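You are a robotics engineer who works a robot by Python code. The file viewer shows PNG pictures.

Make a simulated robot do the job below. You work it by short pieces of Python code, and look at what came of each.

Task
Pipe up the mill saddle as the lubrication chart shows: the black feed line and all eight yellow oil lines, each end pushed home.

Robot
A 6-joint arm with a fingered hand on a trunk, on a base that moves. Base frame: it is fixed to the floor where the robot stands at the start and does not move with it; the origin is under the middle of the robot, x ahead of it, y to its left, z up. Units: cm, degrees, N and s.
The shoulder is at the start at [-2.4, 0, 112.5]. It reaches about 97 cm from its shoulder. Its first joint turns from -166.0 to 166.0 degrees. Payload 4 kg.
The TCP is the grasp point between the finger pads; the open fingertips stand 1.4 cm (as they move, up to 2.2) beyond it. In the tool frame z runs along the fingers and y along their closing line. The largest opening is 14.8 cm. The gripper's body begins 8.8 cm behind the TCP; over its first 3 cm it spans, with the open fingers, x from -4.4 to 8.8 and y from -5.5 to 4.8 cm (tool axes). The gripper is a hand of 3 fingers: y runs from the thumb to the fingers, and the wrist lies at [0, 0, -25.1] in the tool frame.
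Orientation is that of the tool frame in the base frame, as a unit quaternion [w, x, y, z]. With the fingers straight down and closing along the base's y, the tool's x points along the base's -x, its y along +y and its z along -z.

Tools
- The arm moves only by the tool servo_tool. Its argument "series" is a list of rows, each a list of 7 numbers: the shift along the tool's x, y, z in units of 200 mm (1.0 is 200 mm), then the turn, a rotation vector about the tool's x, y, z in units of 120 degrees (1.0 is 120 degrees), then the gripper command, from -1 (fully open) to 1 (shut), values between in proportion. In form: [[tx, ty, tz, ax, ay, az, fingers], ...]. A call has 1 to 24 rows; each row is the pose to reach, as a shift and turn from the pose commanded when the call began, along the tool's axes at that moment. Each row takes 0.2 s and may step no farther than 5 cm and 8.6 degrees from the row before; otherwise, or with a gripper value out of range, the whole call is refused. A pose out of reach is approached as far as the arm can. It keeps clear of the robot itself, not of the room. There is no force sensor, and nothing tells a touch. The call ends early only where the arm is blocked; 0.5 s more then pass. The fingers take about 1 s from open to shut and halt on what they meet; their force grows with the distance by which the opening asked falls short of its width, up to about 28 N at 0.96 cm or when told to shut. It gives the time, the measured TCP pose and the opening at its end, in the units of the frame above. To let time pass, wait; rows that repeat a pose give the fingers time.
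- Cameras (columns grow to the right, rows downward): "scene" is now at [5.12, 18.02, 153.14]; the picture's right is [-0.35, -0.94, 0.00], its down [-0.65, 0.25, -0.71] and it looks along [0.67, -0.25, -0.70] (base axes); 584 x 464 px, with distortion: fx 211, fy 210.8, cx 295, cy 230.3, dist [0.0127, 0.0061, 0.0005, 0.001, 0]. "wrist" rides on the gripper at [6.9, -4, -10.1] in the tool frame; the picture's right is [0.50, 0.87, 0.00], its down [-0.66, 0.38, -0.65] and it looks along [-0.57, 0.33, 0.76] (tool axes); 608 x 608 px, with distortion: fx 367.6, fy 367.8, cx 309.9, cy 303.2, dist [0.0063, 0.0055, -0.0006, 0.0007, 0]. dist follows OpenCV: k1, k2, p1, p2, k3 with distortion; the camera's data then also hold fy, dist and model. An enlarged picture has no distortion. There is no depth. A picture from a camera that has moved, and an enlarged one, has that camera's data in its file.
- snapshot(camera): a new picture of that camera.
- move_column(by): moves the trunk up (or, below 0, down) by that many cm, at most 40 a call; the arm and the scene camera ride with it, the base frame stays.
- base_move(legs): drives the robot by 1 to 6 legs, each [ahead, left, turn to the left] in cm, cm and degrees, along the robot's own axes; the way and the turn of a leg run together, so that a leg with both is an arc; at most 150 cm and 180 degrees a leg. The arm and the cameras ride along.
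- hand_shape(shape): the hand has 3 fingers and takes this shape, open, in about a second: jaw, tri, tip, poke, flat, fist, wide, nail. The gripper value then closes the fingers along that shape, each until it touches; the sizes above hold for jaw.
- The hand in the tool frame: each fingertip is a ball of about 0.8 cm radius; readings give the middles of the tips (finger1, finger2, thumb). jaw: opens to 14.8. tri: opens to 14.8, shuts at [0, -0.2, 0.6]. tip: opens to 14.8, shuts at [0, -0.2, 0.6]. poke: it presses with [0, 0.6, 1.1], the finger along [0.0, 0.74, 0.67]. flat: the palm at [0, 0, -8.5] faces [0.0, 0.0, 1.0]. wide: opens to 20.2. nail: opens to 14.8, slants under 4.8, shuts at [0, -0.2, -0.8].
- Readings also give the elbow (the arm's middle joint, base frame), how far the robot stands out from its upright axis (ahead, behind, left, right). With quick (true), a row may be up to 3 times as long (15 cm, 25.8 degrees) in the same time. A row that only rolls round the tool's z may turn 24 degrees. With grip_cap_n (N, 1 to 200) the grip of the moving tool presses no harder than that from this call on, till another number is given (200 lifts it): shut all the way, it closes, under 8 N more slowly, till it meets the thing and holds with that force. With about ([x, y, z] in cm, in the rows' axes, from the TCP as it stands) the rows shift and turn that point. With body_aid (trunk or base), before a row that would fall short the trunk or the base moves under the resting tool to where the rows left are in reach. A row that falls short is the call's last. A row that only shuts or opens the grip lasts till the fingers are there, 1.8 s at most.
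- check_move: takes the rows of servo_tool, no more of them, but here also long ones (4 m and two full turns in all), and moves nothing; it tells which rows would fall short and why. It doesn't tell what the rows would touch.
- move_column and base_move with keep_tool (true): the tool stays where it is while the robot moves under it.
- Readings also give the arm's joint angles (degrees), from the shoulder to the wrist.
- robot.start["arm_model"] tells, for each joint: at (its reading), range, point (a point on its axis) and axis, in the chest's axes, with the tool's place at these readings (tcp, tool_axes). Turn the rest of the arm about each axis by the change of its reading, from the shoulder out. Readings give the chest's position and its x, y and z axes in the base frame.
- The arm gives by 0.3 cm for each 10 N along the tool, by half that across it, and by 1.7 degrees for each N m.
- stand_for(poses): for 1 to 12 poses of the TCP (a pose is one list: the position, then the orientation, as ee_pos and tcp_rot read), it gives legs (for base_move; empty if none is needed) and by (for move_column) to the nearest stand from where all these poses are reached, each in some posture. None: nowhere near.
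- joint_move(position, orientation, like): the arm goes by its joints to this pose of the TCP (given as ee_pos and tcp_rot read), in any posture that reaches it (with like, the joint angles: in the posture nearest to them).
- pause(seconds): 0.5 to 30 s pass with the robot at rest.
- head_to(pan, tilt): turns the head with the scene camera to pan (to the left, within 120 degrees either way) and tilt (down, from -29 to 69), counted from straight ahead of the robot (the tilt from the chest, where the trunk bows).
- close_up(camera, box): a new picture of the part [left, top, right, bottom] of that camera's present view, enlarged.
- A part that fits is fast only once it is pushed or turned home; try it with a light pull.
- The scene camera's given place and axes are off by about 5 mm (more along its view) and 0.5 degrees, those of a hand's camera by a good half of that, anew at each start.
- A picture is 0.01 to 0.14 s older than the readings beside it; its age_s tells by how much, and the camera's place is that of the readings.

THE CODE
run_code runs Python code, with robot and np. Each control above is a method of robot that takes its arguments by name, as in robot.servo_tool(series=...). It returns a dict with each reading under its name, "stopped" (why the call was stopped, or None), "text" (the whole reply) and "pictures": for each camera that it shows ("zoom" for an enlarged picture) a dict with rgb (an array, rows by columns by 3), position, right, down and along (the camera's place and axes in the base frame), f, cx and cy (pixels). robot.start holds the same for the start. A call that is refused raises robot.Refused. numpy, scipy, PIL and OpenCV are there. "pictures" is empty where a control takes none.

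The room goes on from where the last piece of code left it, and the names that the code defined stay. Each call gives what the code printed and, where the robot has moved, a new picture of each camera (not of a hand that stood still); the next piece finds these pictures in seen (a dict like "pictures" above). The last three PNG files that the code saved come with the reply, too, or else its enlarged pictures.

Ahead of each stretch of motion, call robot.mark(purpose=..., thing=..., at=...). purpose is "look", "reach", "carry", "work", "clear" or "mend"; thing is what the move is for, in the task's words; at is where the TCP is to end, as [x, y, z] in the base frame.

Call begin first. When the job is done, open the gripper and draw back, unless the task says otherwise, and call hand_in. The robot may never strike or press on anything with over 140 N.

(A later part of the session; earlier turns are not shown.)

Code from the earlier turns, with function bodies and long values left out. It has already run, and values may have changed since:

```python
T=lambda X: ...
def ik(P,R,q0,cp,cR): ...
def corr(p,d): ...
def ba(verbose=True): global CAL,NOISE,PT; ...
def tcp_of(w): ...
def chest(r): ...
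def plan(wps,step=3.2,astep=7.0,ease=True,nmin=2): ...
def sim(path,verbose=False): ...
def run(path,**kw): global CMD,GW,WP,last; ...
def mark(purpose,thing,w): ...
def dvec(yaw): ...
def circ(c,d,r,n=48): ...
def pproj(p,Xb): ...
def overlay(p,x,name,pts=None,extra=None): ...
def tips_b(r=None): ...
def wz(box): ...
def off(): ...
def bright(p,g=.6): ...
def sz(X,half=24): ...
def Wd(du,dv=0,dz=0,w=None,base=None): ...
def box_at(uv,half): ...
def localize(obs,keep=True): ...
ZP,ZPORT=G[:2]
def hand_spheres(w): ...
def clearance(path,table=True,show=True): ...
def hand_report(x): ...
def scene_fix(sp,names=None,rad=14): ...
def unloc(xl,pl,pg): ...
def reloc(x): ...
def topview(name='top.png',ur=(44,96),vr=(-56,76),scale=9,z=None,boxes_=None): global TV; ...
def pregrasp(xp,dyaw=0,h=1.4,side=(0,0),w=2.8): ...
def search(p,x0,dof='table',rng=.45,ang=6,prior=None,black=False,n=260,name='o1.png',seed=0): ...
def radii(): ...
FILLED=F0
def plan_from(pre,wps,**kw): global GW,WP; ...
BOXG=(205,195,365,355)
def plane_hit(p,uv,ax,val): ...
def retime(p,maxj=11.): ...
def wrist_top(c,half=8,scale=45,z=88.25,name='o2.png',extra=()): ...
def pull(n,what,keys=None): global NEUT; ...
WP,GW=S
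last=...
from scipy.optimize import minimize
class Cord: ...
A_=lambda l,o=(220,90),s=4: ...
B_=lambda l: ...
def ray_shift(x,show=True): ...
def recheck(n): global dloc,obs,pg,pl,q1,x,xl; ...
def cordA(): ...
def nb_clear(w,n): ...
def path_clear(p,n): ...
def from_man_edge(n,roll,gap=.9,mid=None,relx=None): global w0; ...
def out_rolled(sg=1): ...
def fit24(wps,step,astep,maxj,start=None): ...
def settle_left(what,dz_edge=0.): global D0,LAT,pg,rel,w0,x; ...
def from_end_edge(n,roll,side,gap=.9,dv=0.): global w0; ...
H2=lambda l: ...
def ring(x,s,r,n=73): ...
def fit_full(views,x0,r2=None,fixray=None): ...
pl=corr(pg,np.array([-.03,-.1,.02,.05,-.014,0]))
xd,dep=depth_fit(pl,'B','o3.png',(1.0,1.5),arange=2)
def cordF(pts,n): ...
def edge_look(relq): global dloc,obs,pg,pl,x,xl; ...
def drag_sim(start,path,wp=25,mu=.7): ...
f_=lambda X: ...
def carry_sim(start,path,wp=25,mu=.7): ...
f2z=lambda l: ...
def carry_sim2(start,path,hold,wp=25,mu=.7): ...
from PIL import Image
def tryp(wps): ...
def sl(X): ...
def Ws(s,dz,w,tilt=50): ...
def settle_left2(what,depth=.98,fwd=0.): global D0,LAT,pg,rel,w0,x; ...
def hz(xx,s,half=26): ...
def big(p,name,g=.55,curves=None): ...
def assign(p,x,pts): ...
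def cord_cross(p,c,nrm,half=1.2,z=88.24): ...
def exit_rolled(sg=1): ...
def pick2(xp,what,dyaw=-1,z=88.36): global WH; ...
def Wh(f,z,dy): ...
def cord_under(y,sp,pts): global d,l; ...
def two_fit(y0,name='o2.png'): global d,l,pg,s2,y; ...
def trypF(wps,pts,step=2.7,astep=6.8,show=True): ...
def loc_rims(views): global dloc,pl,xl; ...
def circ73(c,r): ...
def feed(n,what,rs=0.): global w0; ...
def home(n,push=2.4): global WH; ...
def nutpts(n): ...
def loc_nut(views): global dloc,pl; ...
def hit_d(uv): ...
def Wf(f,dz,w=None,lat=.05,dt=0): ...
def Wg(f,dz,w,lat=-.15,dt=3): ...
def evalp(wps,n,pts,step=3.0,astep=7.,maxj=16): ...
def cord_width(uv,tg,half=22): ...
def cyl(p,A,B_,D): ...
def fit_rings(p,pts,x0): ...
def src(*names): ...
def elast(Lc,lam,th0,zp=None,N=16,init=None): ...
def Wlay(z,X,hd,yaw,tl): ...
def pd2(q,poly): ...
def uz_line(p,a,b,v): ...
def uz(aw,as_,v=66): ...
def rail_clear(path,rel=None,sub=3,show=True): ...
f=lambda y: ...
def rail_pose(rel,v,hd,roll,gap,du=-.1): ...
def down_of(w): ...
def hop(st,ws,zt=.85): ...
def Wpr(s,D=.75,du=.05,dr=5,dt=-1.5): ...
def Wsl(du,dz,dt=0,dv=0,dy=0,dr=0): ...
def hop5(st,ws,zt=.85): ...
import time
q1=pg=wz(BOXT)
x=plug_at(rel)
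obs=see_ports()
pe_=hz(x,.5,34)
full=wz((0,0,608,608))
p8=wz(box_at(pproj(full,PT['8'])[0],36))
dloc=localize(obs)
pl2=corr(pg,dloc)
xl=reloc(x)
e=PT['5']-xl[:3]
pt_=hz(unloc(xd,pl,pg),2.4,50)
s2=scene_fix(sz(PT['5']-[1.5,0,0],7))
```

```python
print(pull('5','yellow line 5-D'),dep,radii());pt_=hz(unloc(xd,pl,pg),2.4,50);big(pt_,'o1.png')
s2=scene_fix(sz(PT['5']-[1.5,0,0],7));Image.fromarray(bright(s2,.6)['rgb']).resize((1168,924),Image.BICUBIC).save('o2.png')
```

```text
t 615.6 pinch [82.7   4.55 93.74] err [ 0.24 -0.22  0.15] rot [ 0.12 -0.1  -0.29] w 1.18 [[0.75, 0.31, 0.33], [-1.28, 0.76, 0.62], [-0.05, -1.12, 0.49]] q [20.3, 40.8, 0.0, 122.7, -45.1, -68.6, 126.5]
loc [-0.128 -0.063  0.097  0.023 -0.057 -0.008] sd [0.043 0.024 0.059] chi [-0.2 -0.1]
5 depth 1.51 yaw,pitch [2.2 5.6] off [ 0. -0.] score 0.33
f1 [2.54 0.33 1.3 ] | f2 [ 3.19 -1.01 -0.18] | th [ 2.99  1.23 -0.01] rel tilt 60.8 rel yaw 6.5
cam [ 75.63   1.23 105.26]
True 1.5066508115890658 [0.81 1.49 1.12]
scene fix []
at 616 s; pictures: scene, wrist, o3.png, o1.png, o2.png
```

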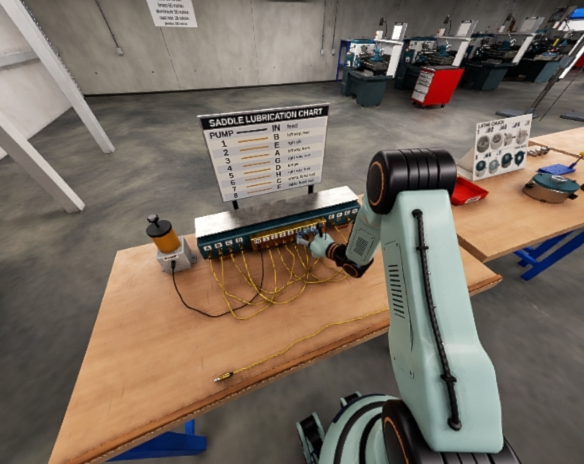

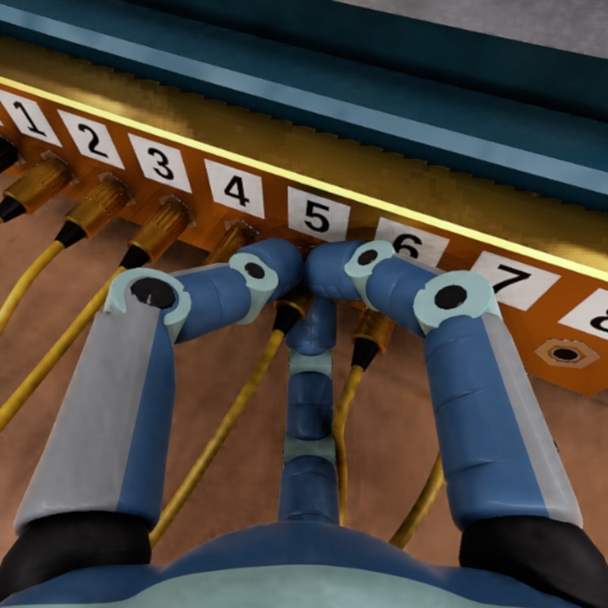

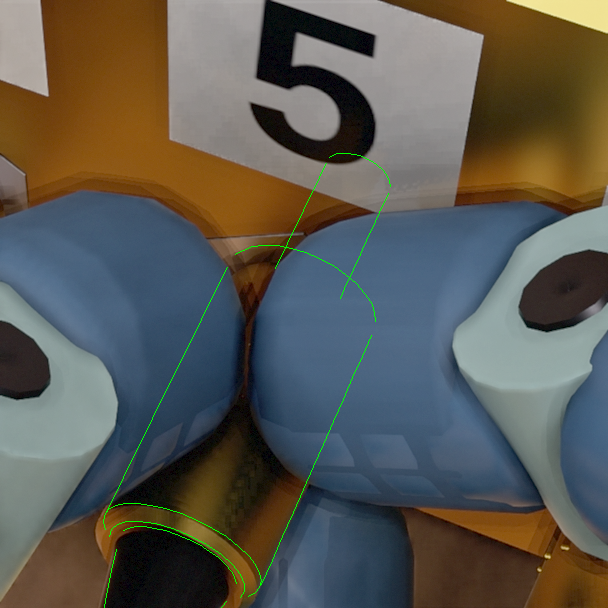

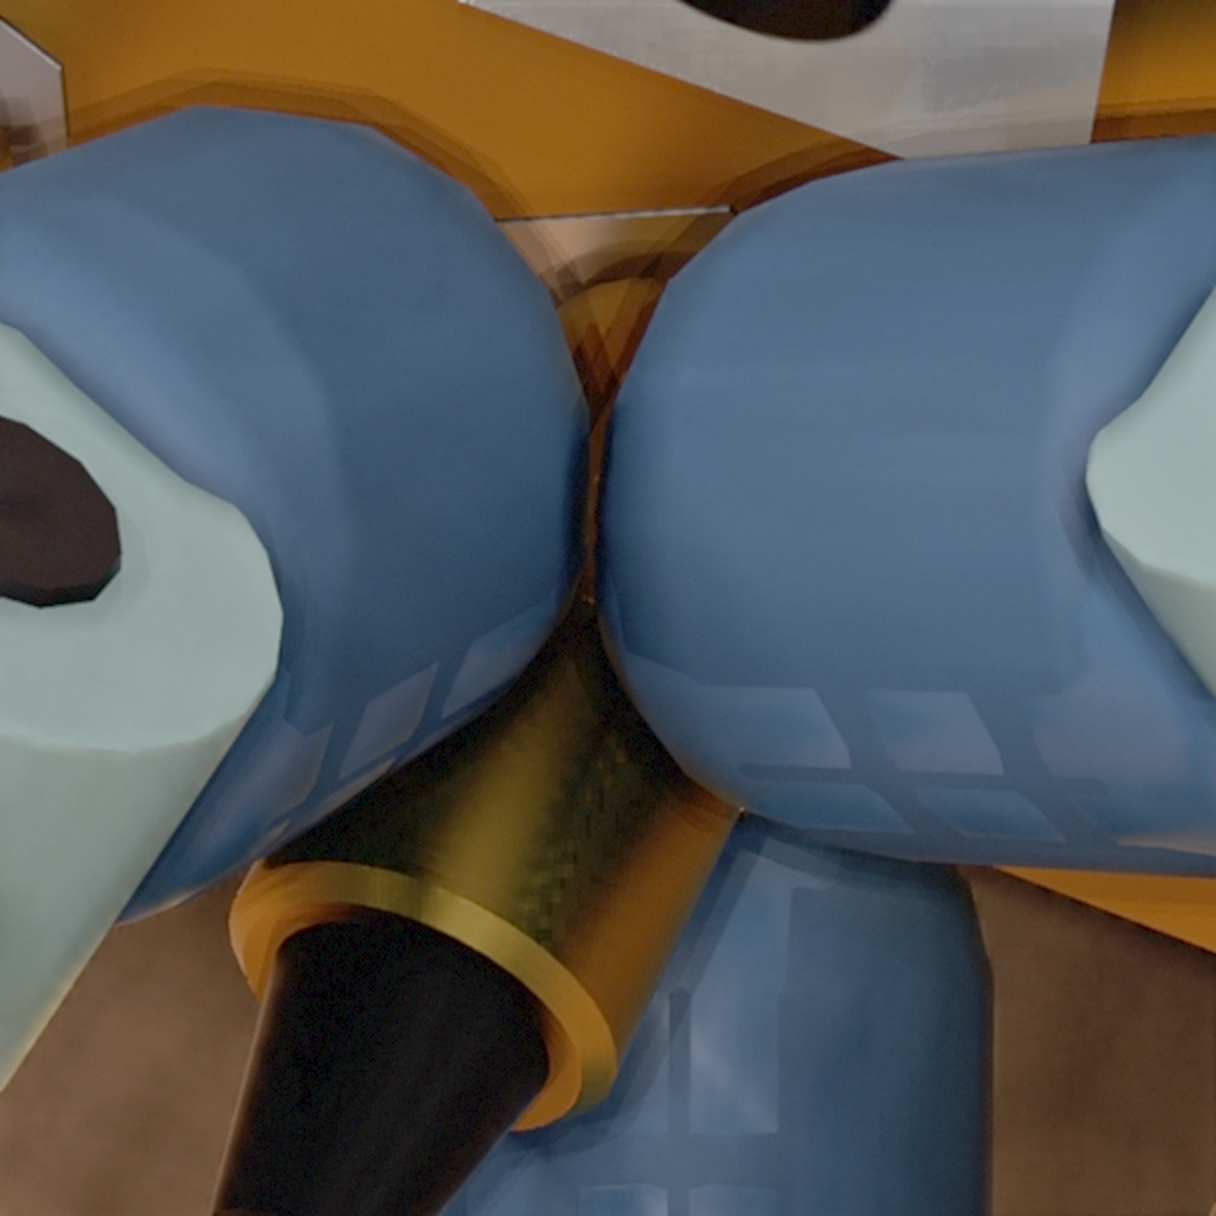

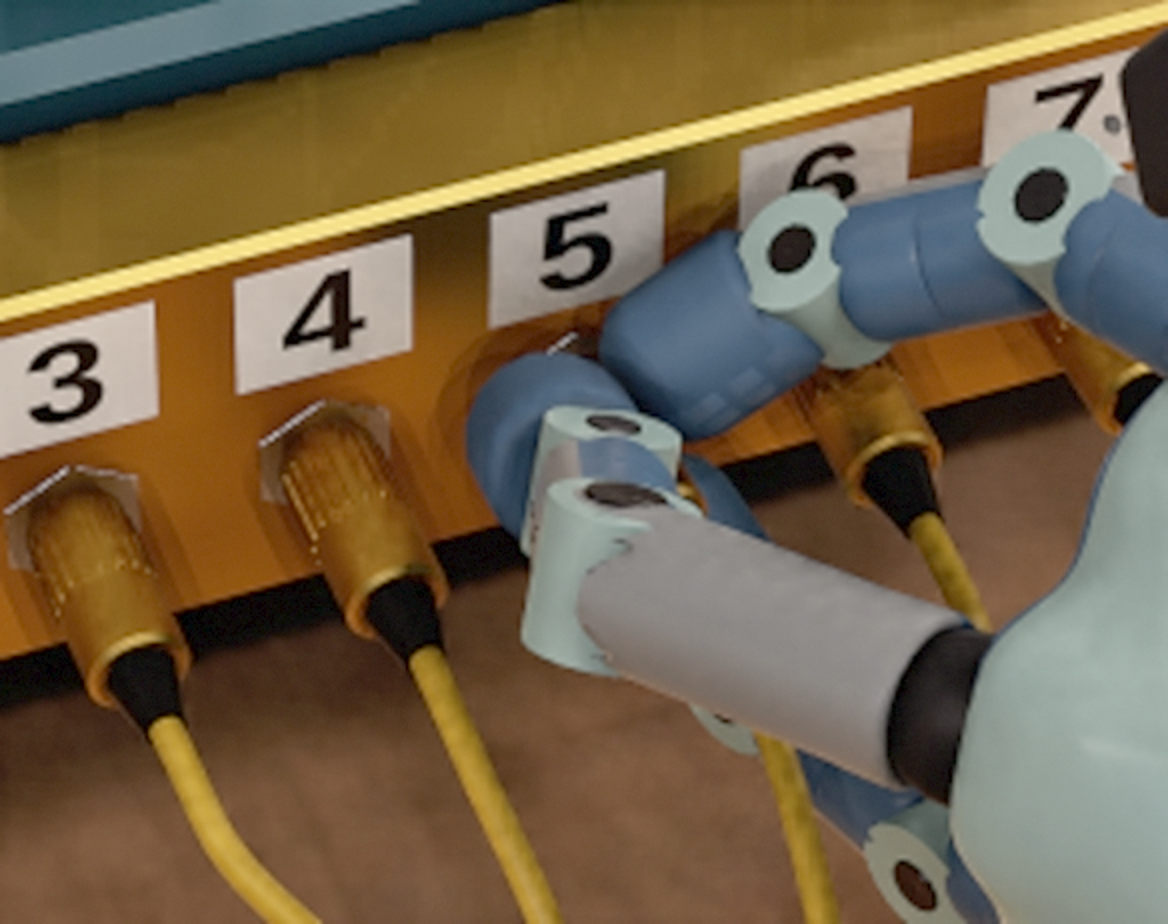

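```python
FILLED.add('5')
topview('top.png',ur=(42,80),vr=(-30,50),scale=13.5,z=88.2)
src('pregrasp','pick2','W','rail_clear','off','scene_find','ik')
print(T(np.array([-2.4,0,112.5])),last['joint angles'])
q0=np.array(last['joint angles'])
def try_pose(w,qs=([-30,30,0,130,140,-70,30],[0,20,0,140,60,-50,60],[20,40,0,125,-45,-70,125],[40,40,0,120,-120,-70,150])):
    out=[]
    for q in qs:
        q2,e=ik(*tcp_of(w),np.array(q,float),*chest(last));out.append((round(e,2),q2.round().astype(int).tolist()))
    return min(out,key=lambda t:t[0])
for w in([48.4,-18,88.5,-90,35,0],[50,-8,88.5,-90,35,0],[54,-18,88.5,-90,52,0],[51,-17,88.5,-120,52,0],[54,-17,88.5,-105,52,0],[45.6,-18,90.2,-100,52,-20],[45.6,-10,90.2,-100,52,-20],[45.6,0,90.2,-100,52,-20]):
    print(w,try_pose(np.array(w+[2.])))
```

```text
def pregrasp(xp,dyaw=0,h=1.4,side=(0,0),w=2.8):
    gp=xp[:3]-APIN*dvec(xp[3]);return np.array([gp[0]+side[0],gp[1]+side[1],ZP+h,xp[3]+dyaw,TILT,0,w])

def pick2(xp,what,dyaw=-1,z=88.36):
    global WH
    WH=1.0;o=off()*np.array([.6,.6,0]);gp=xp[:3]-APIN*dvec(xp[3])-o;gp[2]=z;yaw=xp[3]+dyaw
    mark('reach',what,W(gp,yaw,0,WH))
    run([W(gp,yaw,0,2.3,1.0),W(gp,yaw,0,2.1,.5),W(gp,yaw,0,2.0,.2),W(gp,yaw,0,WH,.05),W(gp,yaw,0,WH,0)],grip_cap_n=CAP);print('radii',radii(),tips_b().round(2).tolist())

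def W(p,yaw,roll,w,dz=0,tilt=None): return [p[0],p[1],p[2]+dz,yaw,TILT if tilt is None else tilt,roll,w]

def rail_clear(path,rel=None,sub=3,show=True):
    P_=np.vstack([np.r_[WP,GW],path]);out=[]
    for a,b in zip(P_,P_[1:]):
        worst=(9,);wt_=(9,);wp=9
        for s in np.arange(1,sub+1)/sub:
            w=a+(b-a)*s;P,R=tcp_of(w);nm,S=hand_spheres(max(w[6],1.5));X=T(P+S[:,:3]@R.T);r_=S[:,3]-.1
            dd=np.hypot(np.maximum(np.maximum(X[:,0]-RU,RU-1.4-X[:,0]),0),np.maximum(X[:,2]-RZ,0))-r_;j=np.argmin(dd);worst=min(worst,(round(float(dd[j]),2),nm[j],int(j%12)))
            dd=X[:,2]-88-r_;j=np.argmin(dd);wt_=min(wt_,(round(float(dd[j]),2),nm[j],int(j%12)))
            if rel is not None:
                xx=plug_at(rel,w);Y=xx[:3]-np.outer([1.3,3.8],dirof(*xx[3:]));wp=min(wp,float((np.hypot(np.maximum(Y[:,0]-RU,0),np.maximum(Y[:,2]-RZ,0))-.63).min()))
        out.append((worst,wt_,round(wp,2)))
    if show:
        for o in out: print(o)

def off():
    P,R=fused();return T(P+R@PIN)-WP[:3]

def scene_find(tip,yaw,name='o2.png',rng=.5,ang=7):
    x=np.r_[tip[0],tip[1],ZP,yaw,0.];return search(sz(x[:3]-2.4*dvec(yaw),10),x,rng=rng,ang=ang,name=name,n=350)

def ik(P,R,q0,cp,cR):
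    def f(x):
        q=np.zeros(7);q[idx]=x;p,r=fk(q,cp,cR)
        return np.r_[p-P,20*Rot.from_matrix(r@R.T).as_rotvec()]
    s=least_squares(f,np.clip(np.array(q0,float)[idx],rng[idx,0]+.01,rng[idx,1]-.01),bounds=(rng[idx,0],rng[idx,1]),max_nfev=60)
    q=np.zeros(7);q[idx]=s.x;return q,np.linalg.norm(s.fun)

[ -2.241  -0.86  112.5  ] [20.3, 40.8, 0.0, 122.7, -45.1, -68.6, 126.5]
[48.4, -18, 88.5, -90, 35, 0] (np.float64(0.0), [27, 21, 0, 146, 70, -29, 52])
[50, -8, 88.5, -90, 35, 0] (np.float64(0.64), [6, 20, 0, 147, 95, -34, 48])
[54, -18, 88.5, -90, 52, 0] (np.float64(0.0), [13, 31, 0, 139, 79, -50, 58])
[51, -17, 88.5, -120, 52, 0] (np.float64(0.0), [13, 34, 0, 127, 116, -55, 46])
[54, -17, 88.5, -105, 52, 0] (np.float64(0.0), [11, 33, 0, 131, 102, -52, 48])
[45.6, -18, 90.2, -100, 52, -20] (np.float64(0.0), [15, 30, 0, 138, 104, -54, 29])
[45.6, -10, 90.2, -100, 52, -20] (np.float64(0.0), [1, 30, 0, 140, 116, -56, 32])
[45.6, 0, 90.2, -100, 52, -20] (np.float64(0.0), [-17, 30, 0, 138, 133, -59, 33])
at 616 s; pictures: top.png
```

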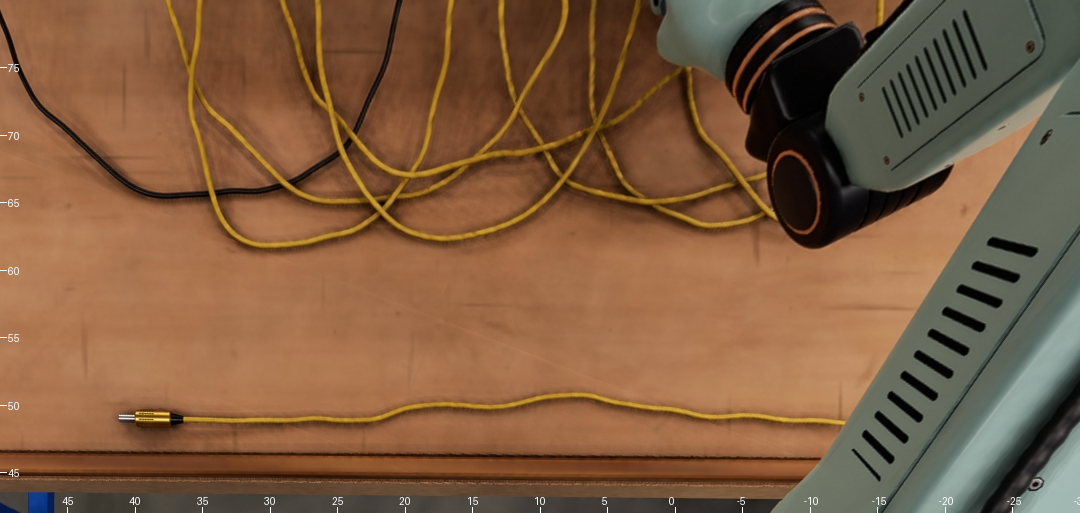

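```python
class CordP(Cord):
    def E(s,x,free,Xp):
        En,g=Cord.E(s,x,free,Xp);X=x.reshape(-1,3);g=g.reshape(-1,3).copy()
        for c in s.push:
            e=X[1:,:2]-X[:-1,:2];t=np.clip(((c-X[:-1,:2])*e).sum(1)/(e*e).sum(1),0,1);Q=X[:-1,:2]+t[:,None]*e-c;d=np.linalg.norm(Q,axis=1);i=np.argmin(d);pen=.8-d[i]
            if pen>0: En+=.5*800*pen**2;gg=-800*pen*Q[i]/d[i];g[i,:2]+=gg*(1-t[i]);g[i+1,:2]+=gg*t[i]
        pen=np.maximum(s.ru+s.rr-X[:,0],0);En+=.5*500*(pen**2).sum();g[:,0]-=500*pen
        return En,g.ravel()
    def relax(s,push):
        s.push=push;Xp=s.X.copy();free=np.arange(len(s.X));s.rr=np.r_[.3,.63,.3,np.full(25,.2),.3,.63,.3]
        r=minimize(s.E,s.X.ravel(),args=(free,Xp),jac=True,method='L-BFGS-B',options=dict(maxiter=400,maxcor=30));s.X=r.x.reshape(-1,3)
    def plug(s): d=s.X[0]-s.X[1];return np.r_[s.X[0],np.degrees(np.arctan2(d[1],d[0])),0]
pts8=[[48.4,-21.4,88.63],[48.4,-16.6,88.5],[48.7,-12,88.25],[49.2,-5,88.25],[49.8,0,88.25],[50.8,7.5,88.25],[49.9,13,88.25],[50,18,88.25],[49,23,88.25],[49,36.7,88.5],[49,41.3,88.63]]
RU=45.6;RZ=89.62
def pick_ok(xp,dyaw=0):
    gp=xp[:3]-3.25*dvec(xp[3]);w=np.array([gp[0],gp[1],88.6,xp[3]+dyaw,52,0,2.0]);P,R=tcp_of(w);nm,S=hand_spheres(2.0);X=T(P+S[:,:3]@R.T)
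    dd=np.hypot(np.maximum(np.maximum(X[:,0]-RU,RU-1.4-X[:,0]),0),np.maximum(X[:,2]-RZ,0))-(S[:,3]-.1);return round(float(dd.min()),2),nm[int(np.argmin(dd))]
t0=time.time()
for v0 in(-15,-13,-11,-8):
    c=CordP(pts8);c.ru=RU;c.relax([]);out=[]
    for i,u in enumerate(np.arange(47.6,56,.35)):
        c.relax([np.array([u,v0])])
        if i in(11,14,17,20,23):
            import copy;c2=copy.deepcopy(c)
            for _ in range(3): c2.relax([])
            xx=c2.plug();out.append((round(u,1),xx[[0,1,3]].round(1).tolist(),pick_ok(xx)))
    print(v0,out,round(time.time()-t0))
```

```text
-15 [(np.float64(51.5), [48.3, -21.1, -124.3], (2.3, 'f2')), (np.float64(52.5), [49.0, -20.7, -128.5], (3.37, 'f2')), (np.float64(53.6), [49.9, -20.5, -129.9], (4.35, 'f2')), (np.float64(54.6), [50.9, -20.5, -129.3], (5.33, 'f2')), (np.float64(55.7), [52.1, -20.6, -126.6], (6.3, 'f2'))] 1
-13 [(np.float64(51.5), [47.3, -20.9, -125.3], (1.33, 'f2')), (np.float64(52.5), [47.6, -20.3, -132.6], (2.33, 'f2')), (np.float64(53.6), [48.2, -19.8, -138.1], (3.17, 'f1')), (np.float64(54.6), [48.8, -19.3, -142.9], (3.9, 'f1')), (np.float64(55.7), [49.7, -19.0, -145.8], (4.79, 'f1'))] 1
-11 [(np.float64(51.5), [47.3, -21.2, -116.5], (0.43, 'f2')), (np.float64(52.5), [47.3, -20.7, -124.9], (1.33, 'f2')), (np.float64(53.6), [47.6, -20.0, -131.6], (2.25, 'f2')), (np.float64(54.6), [48.0, -19.4, -137.5], (3.02, 'f1')), (np.float64(55.7), [48.6, -18.9, -142.8], (3.65, 'f1'))] 2
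-8 [(np.float64(51.5), [47.7, -21.5, -104.1], (-0.77, 'f2')), (np.float64(52.5), [47.4, -21.2, -112.7], (0.09, 'f2')), (np.float64(53.6), [47.4, -20.6, -120.7], (1.05, 'f2')), (np.float64(54.6), [47.7, -19.9, -127.2], (1.93, 'f2')), (np.float64(55.7), [48.2, -19.1, -132.4], (2.86, 'f2'))] 3
at 616 s; pictures: none, as the robot has not moved
```

```python
def rc(w):
    P,R=tcp_of(w);nm,S=hand_spheres(max(w[6],1.5));X=T(P+S[:,:3]@R.T);r_=S[:,3]-.1
    dd=np.hypot(np.maximum(np.maximum(X[:,0]-RU,RU-1.4-X[:,0]),0),np.maximum(X[:,2]-RZ,0))-r_;dt=X[:,2]-88-r_
    return round(float(dd.min()),2),nm[int(np.argmin(dd))],round(float(dt.min()),2),X[[0,11+1,24]][:,:3].round(1).tolist()
RU=45.7
for yaw in(-100,-110,-118):
  for tilt in(34,38,44):
    w=np.array([48.8,-14,88.68,yaw,tilt,0,2.0]);print(yaw,tilt,rc(w),try_pose(w))
hv=np.array([49.0,-13.8,90.6,-110,38,0,2.2])
pre,wps=exit_rolled()
for mid in([[75,-1,101.5,-42,50,26,2.6],[63,-8,99,-82,43,9,2.5],hv+[3.2,1.2,3,8,1,1,.1]],[[76,0,101.5,-40,50,26,2.6],[65,-6,99.5,-80,44,10,2.5],hv+[3.6,1.5,3.2,7,1,1,.1]]):
    d2=wps[0].copy();d2[3]-=3
    e2=wps[1].copy();e2[3]-=16;e2[2]-=1;e2[1]-=1
    p=plan_from(pre,[d2,e2,*mid,hv],step=4.2,astep=7.8);p=retime(p,15);print(sim(p));clearance(p[1:]);path_clear(p[1:10],'5')
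print(sim(p,True));print(p.round(1))
```

```text
-100 34 (-0.29, 'f2', -0.06, [[48.4, -16.1, 90.2], [47.3, -13.7, 88.7], [50.2, -14.3, 88.7]]) (np.float64(0.0), [19, 20, 0, 144, 95, -31, 45])
-100 38 (-0.42, 'f2', -0.06, [[48.5, -16.0, 90.3], [47.4, -13.7, 88.7], [50.3, -14.3, 88.7]]) (np.float64(0.0), [16, 22, 0, 145, 93, -36, 50])
-100 44 (-0.57, 'f2', -0.06, [[48.5, -15.8, 90.5], [47.4, -13.7, 88.7], [50.3, -14.2, 88.7]]) (np.float64(0.0), [12, 25, 0, 144, 92, -42, 55])
-110 34 (0.05, 'f2', -0.06, [[48.1, -16.0, 90.2], [47.4, -13.5, 88.7], [50.2, -14.5, 88.7]]) (np.float64(0.0), [18, 21, 0, 140, 109, -34, 39])
-110 38 (0.0, 'f2', -0.06, [[48.1, -15.9, 90.3], [47.4, -13.5, 88.7], [50.2, -14.5, 88.7]]) (np.float64(0.0), [16, 23, 0, 140, 107, -38, 44])
-110 44 (-0.02, 'f2', -0.06, [[48.2, -15.7, 90.5], [47.4, -13.5, 88.7], [50.2, -14.5, 88.7]]) (np.float64(0.0), [12, 26, 0, 139, 106, -44, 49])
-118 34 (0.44, 'f2', -0.06, [[47.8, -15.9, 90.2], [47.5, -13.3, 88.7], [50.1, -14.7, 88.7]]) (np.float64(0.0), [19, 22, 0, 137, 119, -36, 36])
-118 38 (0.46, 'f2', -0.06, [[47.9, -15.8, 90.3], [47.5, -13.3, 88.7], [50.1, -14.7, 88.7]]) (np.float64(0.0), [16, 24, 0, 136, 117, -40, 41])
-118 44 (0.47, 'f2', -0.06, [[47.9, -15.6, 90.5], [47.5, -13.3, 88.7], [50.1, -14.7, 88.7]]) (np.float64(0.0), [13, 27, 0, 135, 116, -46, 46])
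{'n': 26, 'err': np.float64(0.0), 'maxstep': np.float64(14.4), 'j6': (-70, -32), 'j4': 140, 'end': array([ 15.,  20.,   0., 140., 112., -39.,  39.])}
clear {'manifold': (-0.27, 'f1', 0), 'plug6': (0.42, 'f1', 0), 'plug4': (0.64, 'th', 0), 'plug5': (-0.06, 'f2', 0)}
neighbours {'6plug': (0.42, 'f1', 0), '6cord': (-0.73, 'f2', 1), '4plug': (0.65, 'th', 0)}
{'n': 27, 'err': np.float64(0.0), 'maxstep': np.float64(13.3), 'j6': (-70, -31), 'j4': 140, 'end': array([ 15.,  20.,   0., 140., 112., -39.,  39.])}
clear {'manifold': (-0.27, 'f1', 0), 'plug6': (0.42, 'f1', 0), 'plug4': (0.64, 'th', 0), 'plug5': (-0.06, 'f2', 0)}
neighbours {'6plug': (0.42, 'f1', 0), '6cord': (-0.73, 'f2', 1), '4plug': (0.65, 'th', 0)}
[[ 20.  41.   0. 123. -45. -69. 126.   0.]
 [ 20.  41.   0. 123. -45. -69. 126.   0.]
 [ 22.  39.   0. 126. -46. -70. 125.   3.]
 [ 24.  38.   0. 127. -51. -69. 127.   4.]
 [ 23.  34.   0. 129. -50. -67. 129.   3.]
 [ 22.  26.   0. 132. -45. -58. 128.   9.]
 [ 19.  21.   0. 135. -37. -50. 124.   8.]
 [ 15.  17.   0. 137. -24. -43. 116.  13.]
 [ 13.  15.   0. 138. -17. -40. 112.   7.]
 [ 11.  14.   0. 138.  -9. -37. 106.   8.]
 [  9.  12.   0. 138.   0. -35.  99.   9.]
 [  7.  12.   0. 138.  11. -33.  91.  10.]
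 [  5.  11.   0. 137.  21. -32.  84.  10.]
 [  3.  11.   0. 137.  32. -31.  76.  11.]
 [  1.  10.   0. 136.  42. -32.  68.  10.]
 [ -0.  10.   0. 136.  51. -32.  62.  10.]
 [ -1.  10.   0. 136.  60. -34.  56.   9.]
 [ -2.  10.   0. 135.  68. -35.  51.   8.]
 [ -3.  10.   0. 134.  81. -38.  43.  13.]
 [ -4.  11.   0. 133.  92. -41.  38.  11.]
 [ -3.  11.   0. 133. 101. -43.  34.   9.]
 [ -1.  11.   0. 133. 108. -45.  31.   7.]
 [  3.  12.   0. 135. 112. -45.  29.   4.]
 [  7.  13.   0. 136. 114. -44.  30.   4.]
 [ 11.  15.   0. 138. 114. -42.  32.   4.]
 [ 14.  18.   0. 140. 113. -40.  37.   5.]
 [ 15.  20.   0. 140. 112. -39.  39.   2.]]
{'n': 27, 'err': np.float64(0.0), 'maxstep': np.float64(13.3), 'j6': (-70, -31), 'j4': 140, 'end': array([ 15.,  20.,   0., 140., 112., -39.,  39.])}
[[  82.8    4.8   93.6   -1.6   61.1   54.     1.6]
 [  82.7    4.8   93.6   -1.6   61.1   54.     2.1]
 [  80.8    4.4   93.9   -1.6   61.1   54.     2.2]
 [  80.     3.9   94.8   -1.6   59.1   54.     2.2]
 [  79.6    3.7   96.1   -5.    56.9   54.     2.3]
 [  78.9    3.3   98.4  -12.2   52.8   49.2    2.5]
 [  78.3    2.9   99.6  -17.7   51.1   43.1    2.6]
 [  77.7    2.2  100.4  -23.7   50.7   38.1    2.6]
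 [  77.5    1.8  100.7  -26.7   50.5   35.7    2.6]
 [  77.2    1.5  101.   -29.6   50.4   33.2    2.6]
 [  76.9    1.   101.2  -32.7   50.3   30.9    2.6]
 [  76.6    0.6  101.4  -35.7   50.2   28.6    2.6]
 [  76.1    0.1  101.5  -39.1   50.    26.7    2.6]
 [  75.6   -0.3  101.5  -42.4   49.8   24.7    2.6]
 [  74.9   -0.8  101.4  -45.9   49.4   23.1    2.6]
 [  74.3   -1.3  101.4  -49.5   49.1   21.4    2.6]
 [  73.4   -1.8  101.2  -53.1   48.5   20.     2.6]
 [  72.5   -2.2  101.1  -56.7   48.    18.5    2.6]
 [  70.4   -3.3  100.7  -64.1   46.8   15.8    2.6]
 [  68.1   -4.4  100.2  -71.4   45.6   13.2    2.5]
 [  65.5   -5.7   99.6  -78.7   44.2   10.5    2.5]
 [  62.4   -7.4   98.7  -85.7   42.8    7.6    2.5]
 [  59.    -9.1   97.3  -91.9   41.4    4.8    2.4]
 [  55.7  -10.8   95.6  -97.5   40.1    2.5    2.4]
 [  52.5  -12.4   93.7 -103.2   39.     1.     2.3]
 [  49.9  -13.5   91.5 -108.3   38.2    0.2    2.2]
 [  49.   -13.8   90.6 -110.    38.     0.     2.2]]
at 616 s; pictures: none, as the robot has not moved
```

```python
hv=np.array([49.0,-13.8,90.9,-117,40,0,2.1])
mid=[[75,-1,101.5,-42,50,26,2.6],[63,-8,99,-85,44,9,2.5],hv+[3.2,1.2,3,9,1,1,.1]]
p=plan_from(pre,[d2,e2,*mid,hv],step=4.3,astep=8.0);p=retime(p,15);print(sim(p));clearance(p[4:]);print([rc(w)[:3] for w in p[-3:]])
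mark('clear','yellow line 5-D',p[3]);run(p[:4],grip_cap_n=5)
mark('reach','yellow line 8-F: first plug',hv);run(p[4:],grip_cap_n=5);time.sleep(.4)
pB=wz((0,0,608,608));wrist_top((50,-17),half=9,scale=55,name='o2.png',z=88.3)
s2=scene_fix(sz(PT['5']-[1.5,0,0],12));Image.fromarray(bright(s2,.6)['rgb']).resize((1168,924),Image.BICUBIC).save('o3.png')
```

```text
{'n': 27, 'err': np.float64(0.0), 'maxstep': np.float64(13.5), 'j6': (-70, -32), 'j4': 139, 'end': array([ 15.,  21.,   0., 136., 119., -44.,  38.])}
clear {'plug6': (1.27, 'f2', 0), 'plug5': (1.21, 'f2', 0)}
[(5.55, 'f2', 5.1), (2.56, 'f2', 2.97), (1.5, 'f2', 2.14)]
t 616.9 pinch [79.9   3.76 94.75] err [-0.06 -0.1  -0.04] rot [-0.17 -0.13 -0.21] w 2.24 [[1.62, 0.96, 0.62], [-1.64, 0.91, 0.67], [0.02, -1.86, 0.64]] q [23.6, 37.7, 0.0, 126.3, -50.1, -68.7, 127.2]
t 622.0 pinch [ 48.84 -14.    90.78] err [-0.16 -0.2  -0.12] rot [ 0.09 -0.12 -0.06] w 2.19 [[1.62, 0.96, 0.62], [-1.55, 0.93, 0.54], [0.02, -1.86, 0.64]] q [15.0, 21.5, 0.0, 136.1, 119.1, -43.4, 37.8]
scene fix []
at 622 s; pictures: scene, wrist, o2.png, o3.png
```

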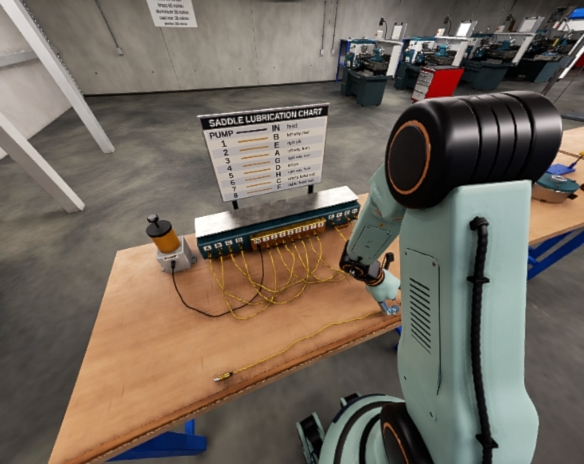

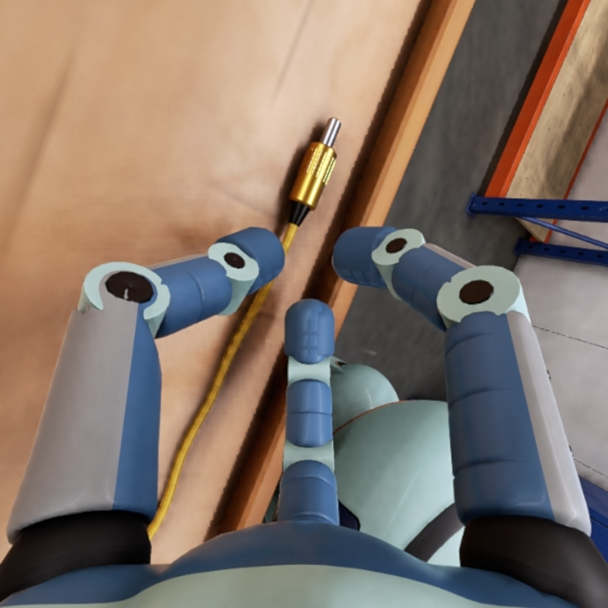

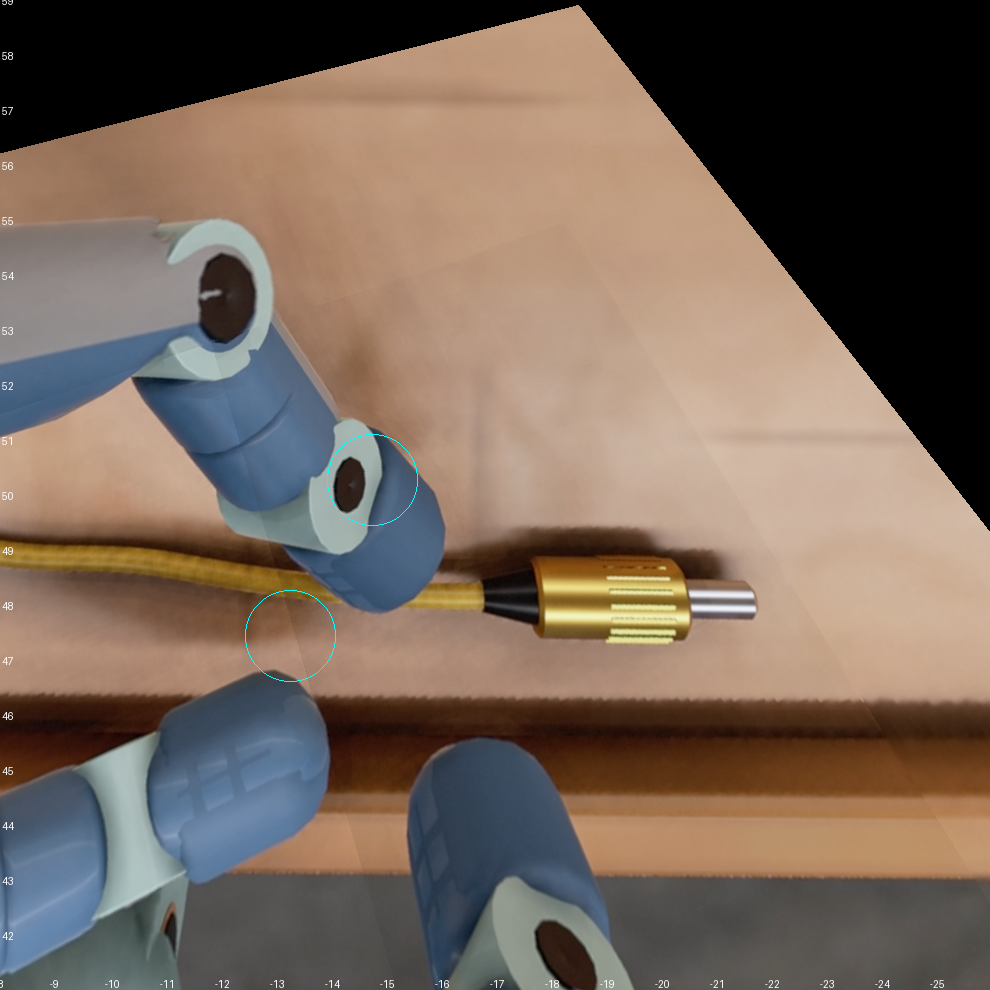

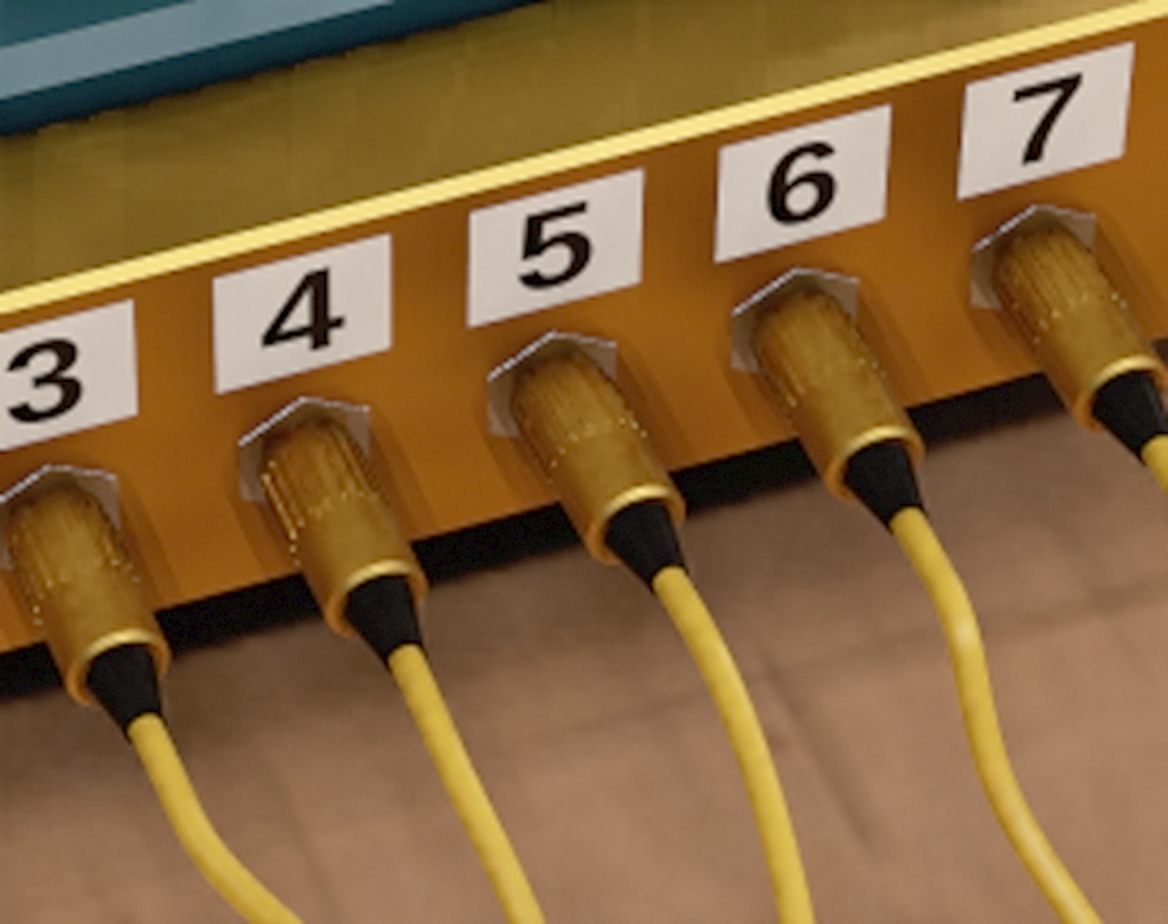

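```python
pz=wz((265,105,385,245));xs=search(pz,np.array([48.3,-21.4,ZP,-90,0.]),rng=.4,ang=5,name='o1.png',n=400)
print('rail base',[plane_hit(pB,q,2,88.0)[:2].round(2).tolist() for q in((432,0),(385,125),(345,225),(300,335),(216,535))]);print(off().round(2),tips_b().round(2).tolist())
RU=45.68
w0=np.array([48.85,-14.1,88.8,-120,42,0,2.1])
def Wsl(du,dz,dt=0,dv=0,dy=0,dr=0,w=None): w=Wd(du,dv,dz,w=w);w[4]+=dt;w[3]+=dy;w[5]+=dr;return w
rows=np.array([Wsl(0,1.0,-1,.1,1.5),Wsl(0,.25),Wsl(.25,0,.5),Wsl(1.1,0,2,0,-.5),Wsl(2.3,0,4,0,-1),Wsl(3.5,0,6,0,-1.5),Wsl(4.3,0,7,0,-2)])
o=off();RU-=o[0];rail_clear(rows);RU+=o[0];print(sim(rows))
big(wz((330,60,440,170)),'o2.png',.8)
```

```text
plug [ 48.3  -21.47  88.63 -90.71   0.01] score 1.21 1.21 res 0.8
rail base [[45.33, -29.29], [45.19, -23.11], [45.21, -17.89], [45.29, -11.96], [45.59, -0.75]]
[-0.13 -0.2  -0.05] [[47.84, -15.92, 92.5], [47.44, -13.28, 90.79], [50.27, -14.77, 90.7]]
((0.64, 'f2', 2), (1.04, 'f2', 0), 9)
((0.49, 'f2', 2), (0.29, 'f2', 0), 9)
((0.58, 'f2', 2), (0.04, 'f2', 0), 9)
((1.04, 'f2', 2), (0.04, 'f2', 0), 9)
((2.04, 'f2', 2), (0.04, 'f2', 0), 9)
((3.27, 'f2', 2), (0.04, 'f2', 0), 9)
((4.37, 'f2', 2), (0.04, 'f2', 0), 9)
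{'n': 7, 'err': np.float64(0.0), 'maxstep': np.float64(3.1), 'j6': (-55, -44), 'j4': 135, 'end': array([ 10.,  33.,   0., 123., 124., -55.,  41.])}
at 622 s; pictures: o1.png, o2.png
```

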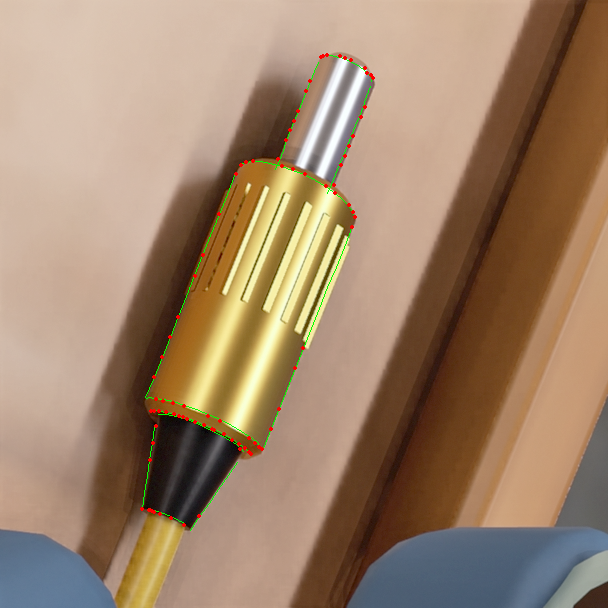

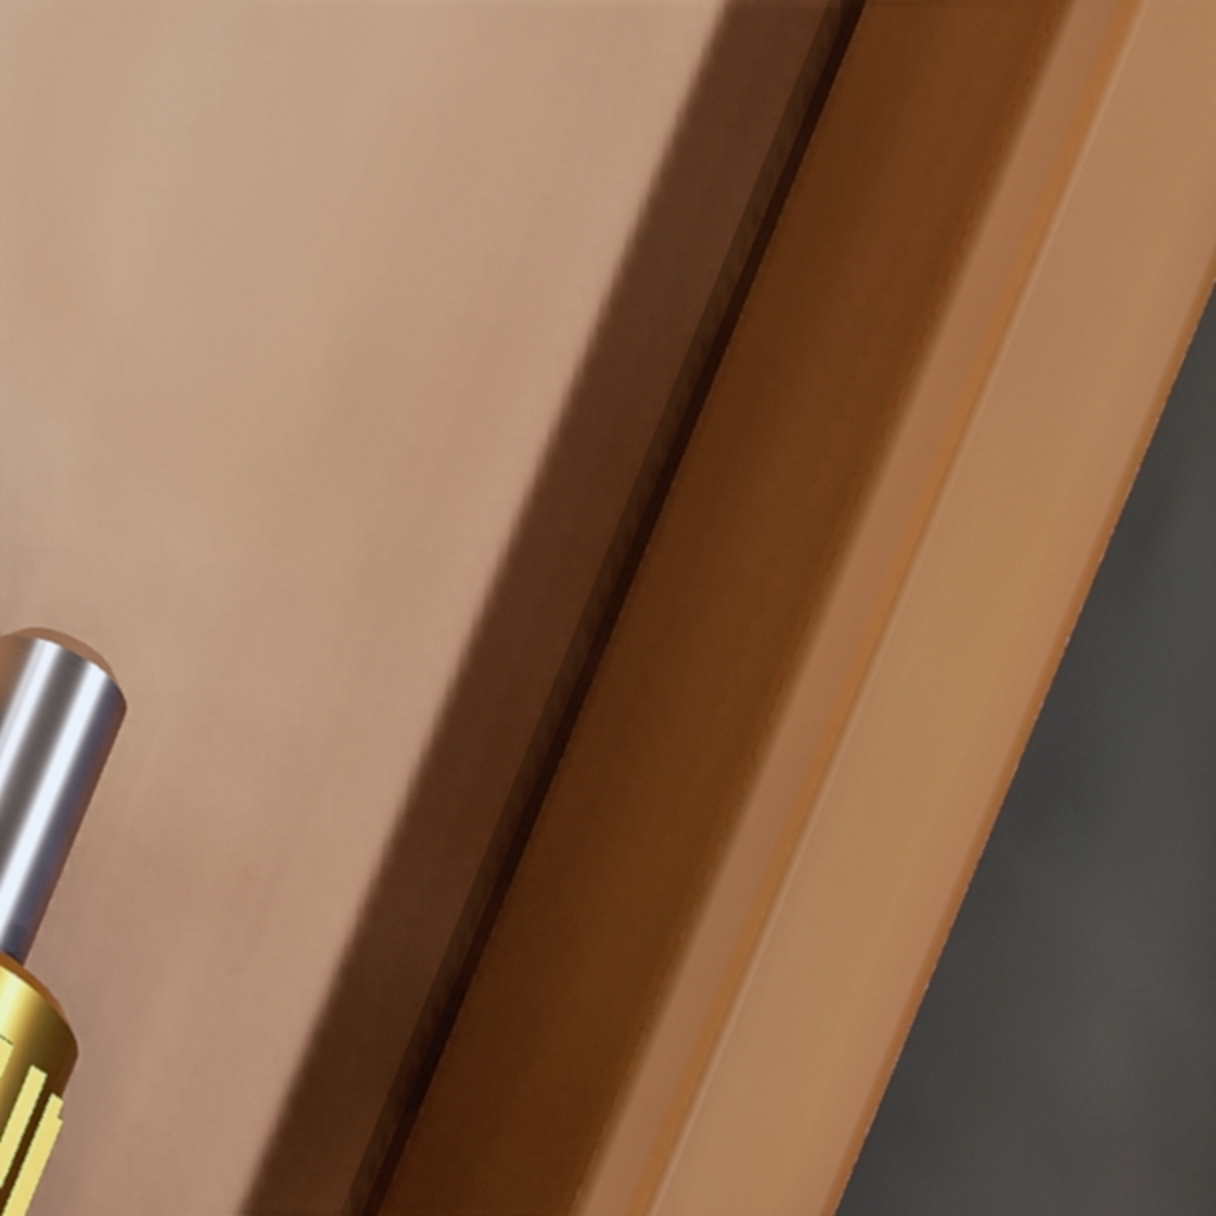

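```python
pe=wz((330,60,440,170))
for nm_,pts,z_ in(('foot',[(865,0),(385,1216)],88.2),('face top',[(1075,0),(575,1216)],89.33),('top in',[(1140,0),(648,1216)],89.62),('top out',[(1216,280),(835,1216)],89.62)):
    print(nm_,[plane_hit(pe,q,2,z_)[:2].round(2).tolist() for q in H2(pts)])
w0=np.array([48.8,-14.1,88.73,-120,42,0,2.1])
rows=np.array([Wsl(0,1.0,-1,.1,1.5),Wsl(0,.22),Wsl(.25,0,.5),Wsl(1.1,0,2,0,-.5),Wsl(2.3,0,4,0,-1),Wsl(3.5,0,6,0,-1.5),Wsl(4.3,0,7,0,-2)])
mark('reach','yellow line 8-F: draw the plug away from the rail',rows[-1]);run(rows,grip_cap_n=5);time.sleep(.4);print(tips_b().round(2).tolist())
wrist_top((51,-17),half=8,scale=60,name='o2.png',z=88.4)
```

```text
foot [[45.48, -26.21], [45.47, -20.66]]
face top [[45.34, -26.0], [45.42, -20.67]]
top in [[45.27, -25.98], [45.3, -20.72]]
top out [[44.28, -25.42], [44.31, -21.23]]
t 623.9 pinch [ 53.25 -14.23  88.82] err [ 0.15 -0.13  0.09] rot [-0.02 -0.25 -0.29] w 2.09 [[1.62, 0.96, 0.62], [-1.6, 0.88, 0.64], [-0.05, -1.63, 0.52]] q [10.1, 33.0, 0.0, 123.1, 123.9, -55.4, 41.2]
[[52.23, -15.8, 90.86], [51.92, -13.42, 88.71], [54.43, -14.97, 88.87]]
at 624 s; pictures: scene, wrist, o2.png
```

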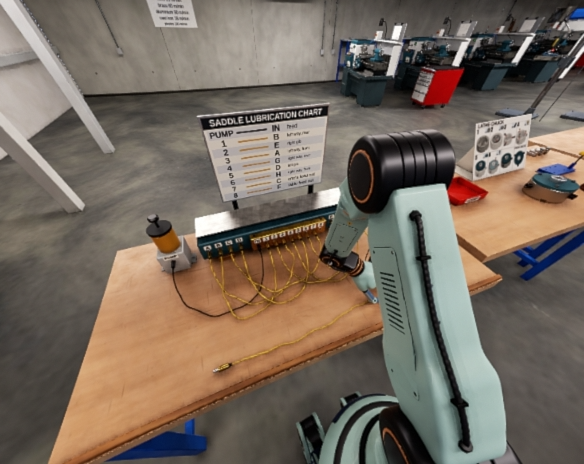

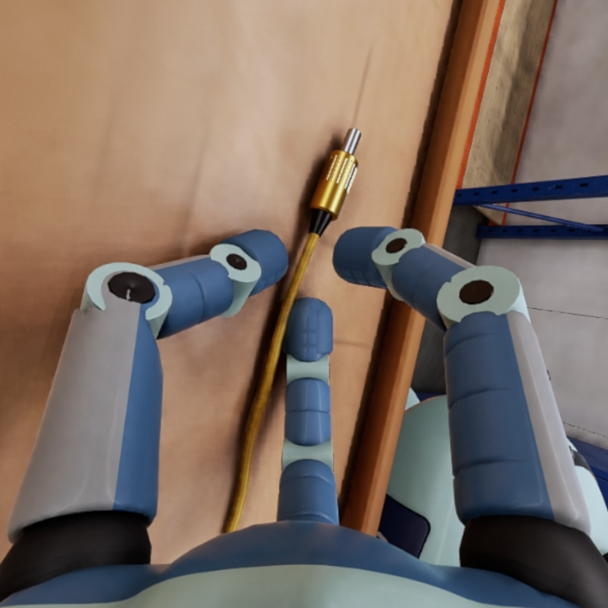

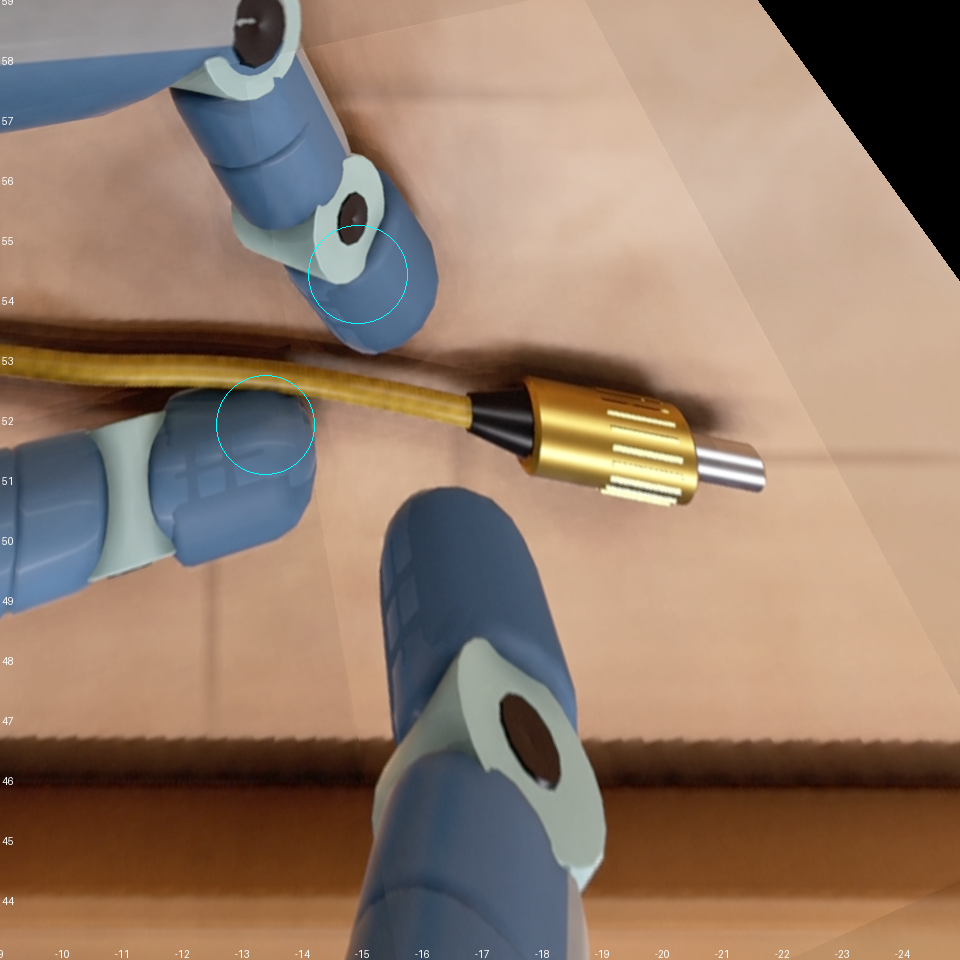

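```python
pz=wz((275,115,395,245));xs=search(pz,np.array([51.35,-21.4,ZP,-102,0.]),rng=.4,ang=5,name='o1.png',n=400)
RU=45.65;TILT=52.;APIN=3.25;print(pick_ok(xs),pick_ok(xs,-3))
hov=pregrasp(xs,dyaw=-2,h=1.0,w=2.2);a=np.r_[WP,GW]
p=plan([a*.6+hov*.4+[-.1,0,.35,0,0,0,0],hov],step=1.9,astep=7.);print(p.round(2),sim(p));rail_clear(p)
mark('reach','yellow line 8-F: first plug',hov);run(p,grip_cap_n=5);time.sleep(.4)
pg=wz(BOXG);xp=search(pg,xs,rng=.5,ang=6,n=500);hand_report(xp);print(off().round(2),pick_ok(xp))
```

```text
plug [  51.43  -21.42   88.63 -100.71    0.01] score 1.13 1.11 res 0.76
(2.15, 'f2') (2.43, 'f2')
[[  52.97  -14.48   88.94 -120.24   49.27    0.      2.11]
 [  52.63  -15.55   89.4  -115.21   50.06    0.      2.14]
 [  52.32  -16.79   89.56 -109.42   50.96    0.      2.17]
 [  52.1   -17.86   89.62 -104.42   51.73    0.      2.19]
 [  52.04  -18.23   89.63 -102.71   52.      0.      2.2 ]] {'n': 5, 'err': np.float64(0.0), 'maxstep': np.float64(8.5), 'j6': (-55, -51), 'j4': 135, 'end': array([ 13.,  30.,   0., 135.,  96., -51.,  50.])}
((4.81, 'f2', 2), (0.04, 'f2', 0), 9)
((4.21, 'f2', 4), (0.33, 'f2', 0), 9)
((3.45, 'f2', 6), (0.69, 'f2', 0), 9)
((2.8, 'f2', 6), (0.81, 'f2', 0), 9)
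((2.59, 'f2', 6), (0.85, 'f2', 0), 9)
t 625.7 pinch [ 52.02 -18.46  89.56] err [-0.02 -0.24 -0.06] rot [ 0.   -0.19  0.01] w 2.21 [[1.62, 0.96, 0.62], [-1.55, 1.02, 0.62], [0.12, -1.92, 0.61]] q [13.7, 30.3, 0.0, 134.9, 95.1, -50.4, 50.6]
plug [  51.15  -21.46   88.63 -100.33    0.  ] score 1.06 1.05 res 0.75
f1 [1.35 0.23 3.07] | f2 [ 3.09 -1.34  0.93] | th [2.97 2.04 0.92] rel tilt 52.0 rel yaw 2.4
[-0.01 -0.27 -0.03] (1.81, 'f2')
at 626 s; pictures: scene, wrist, o1.png
```

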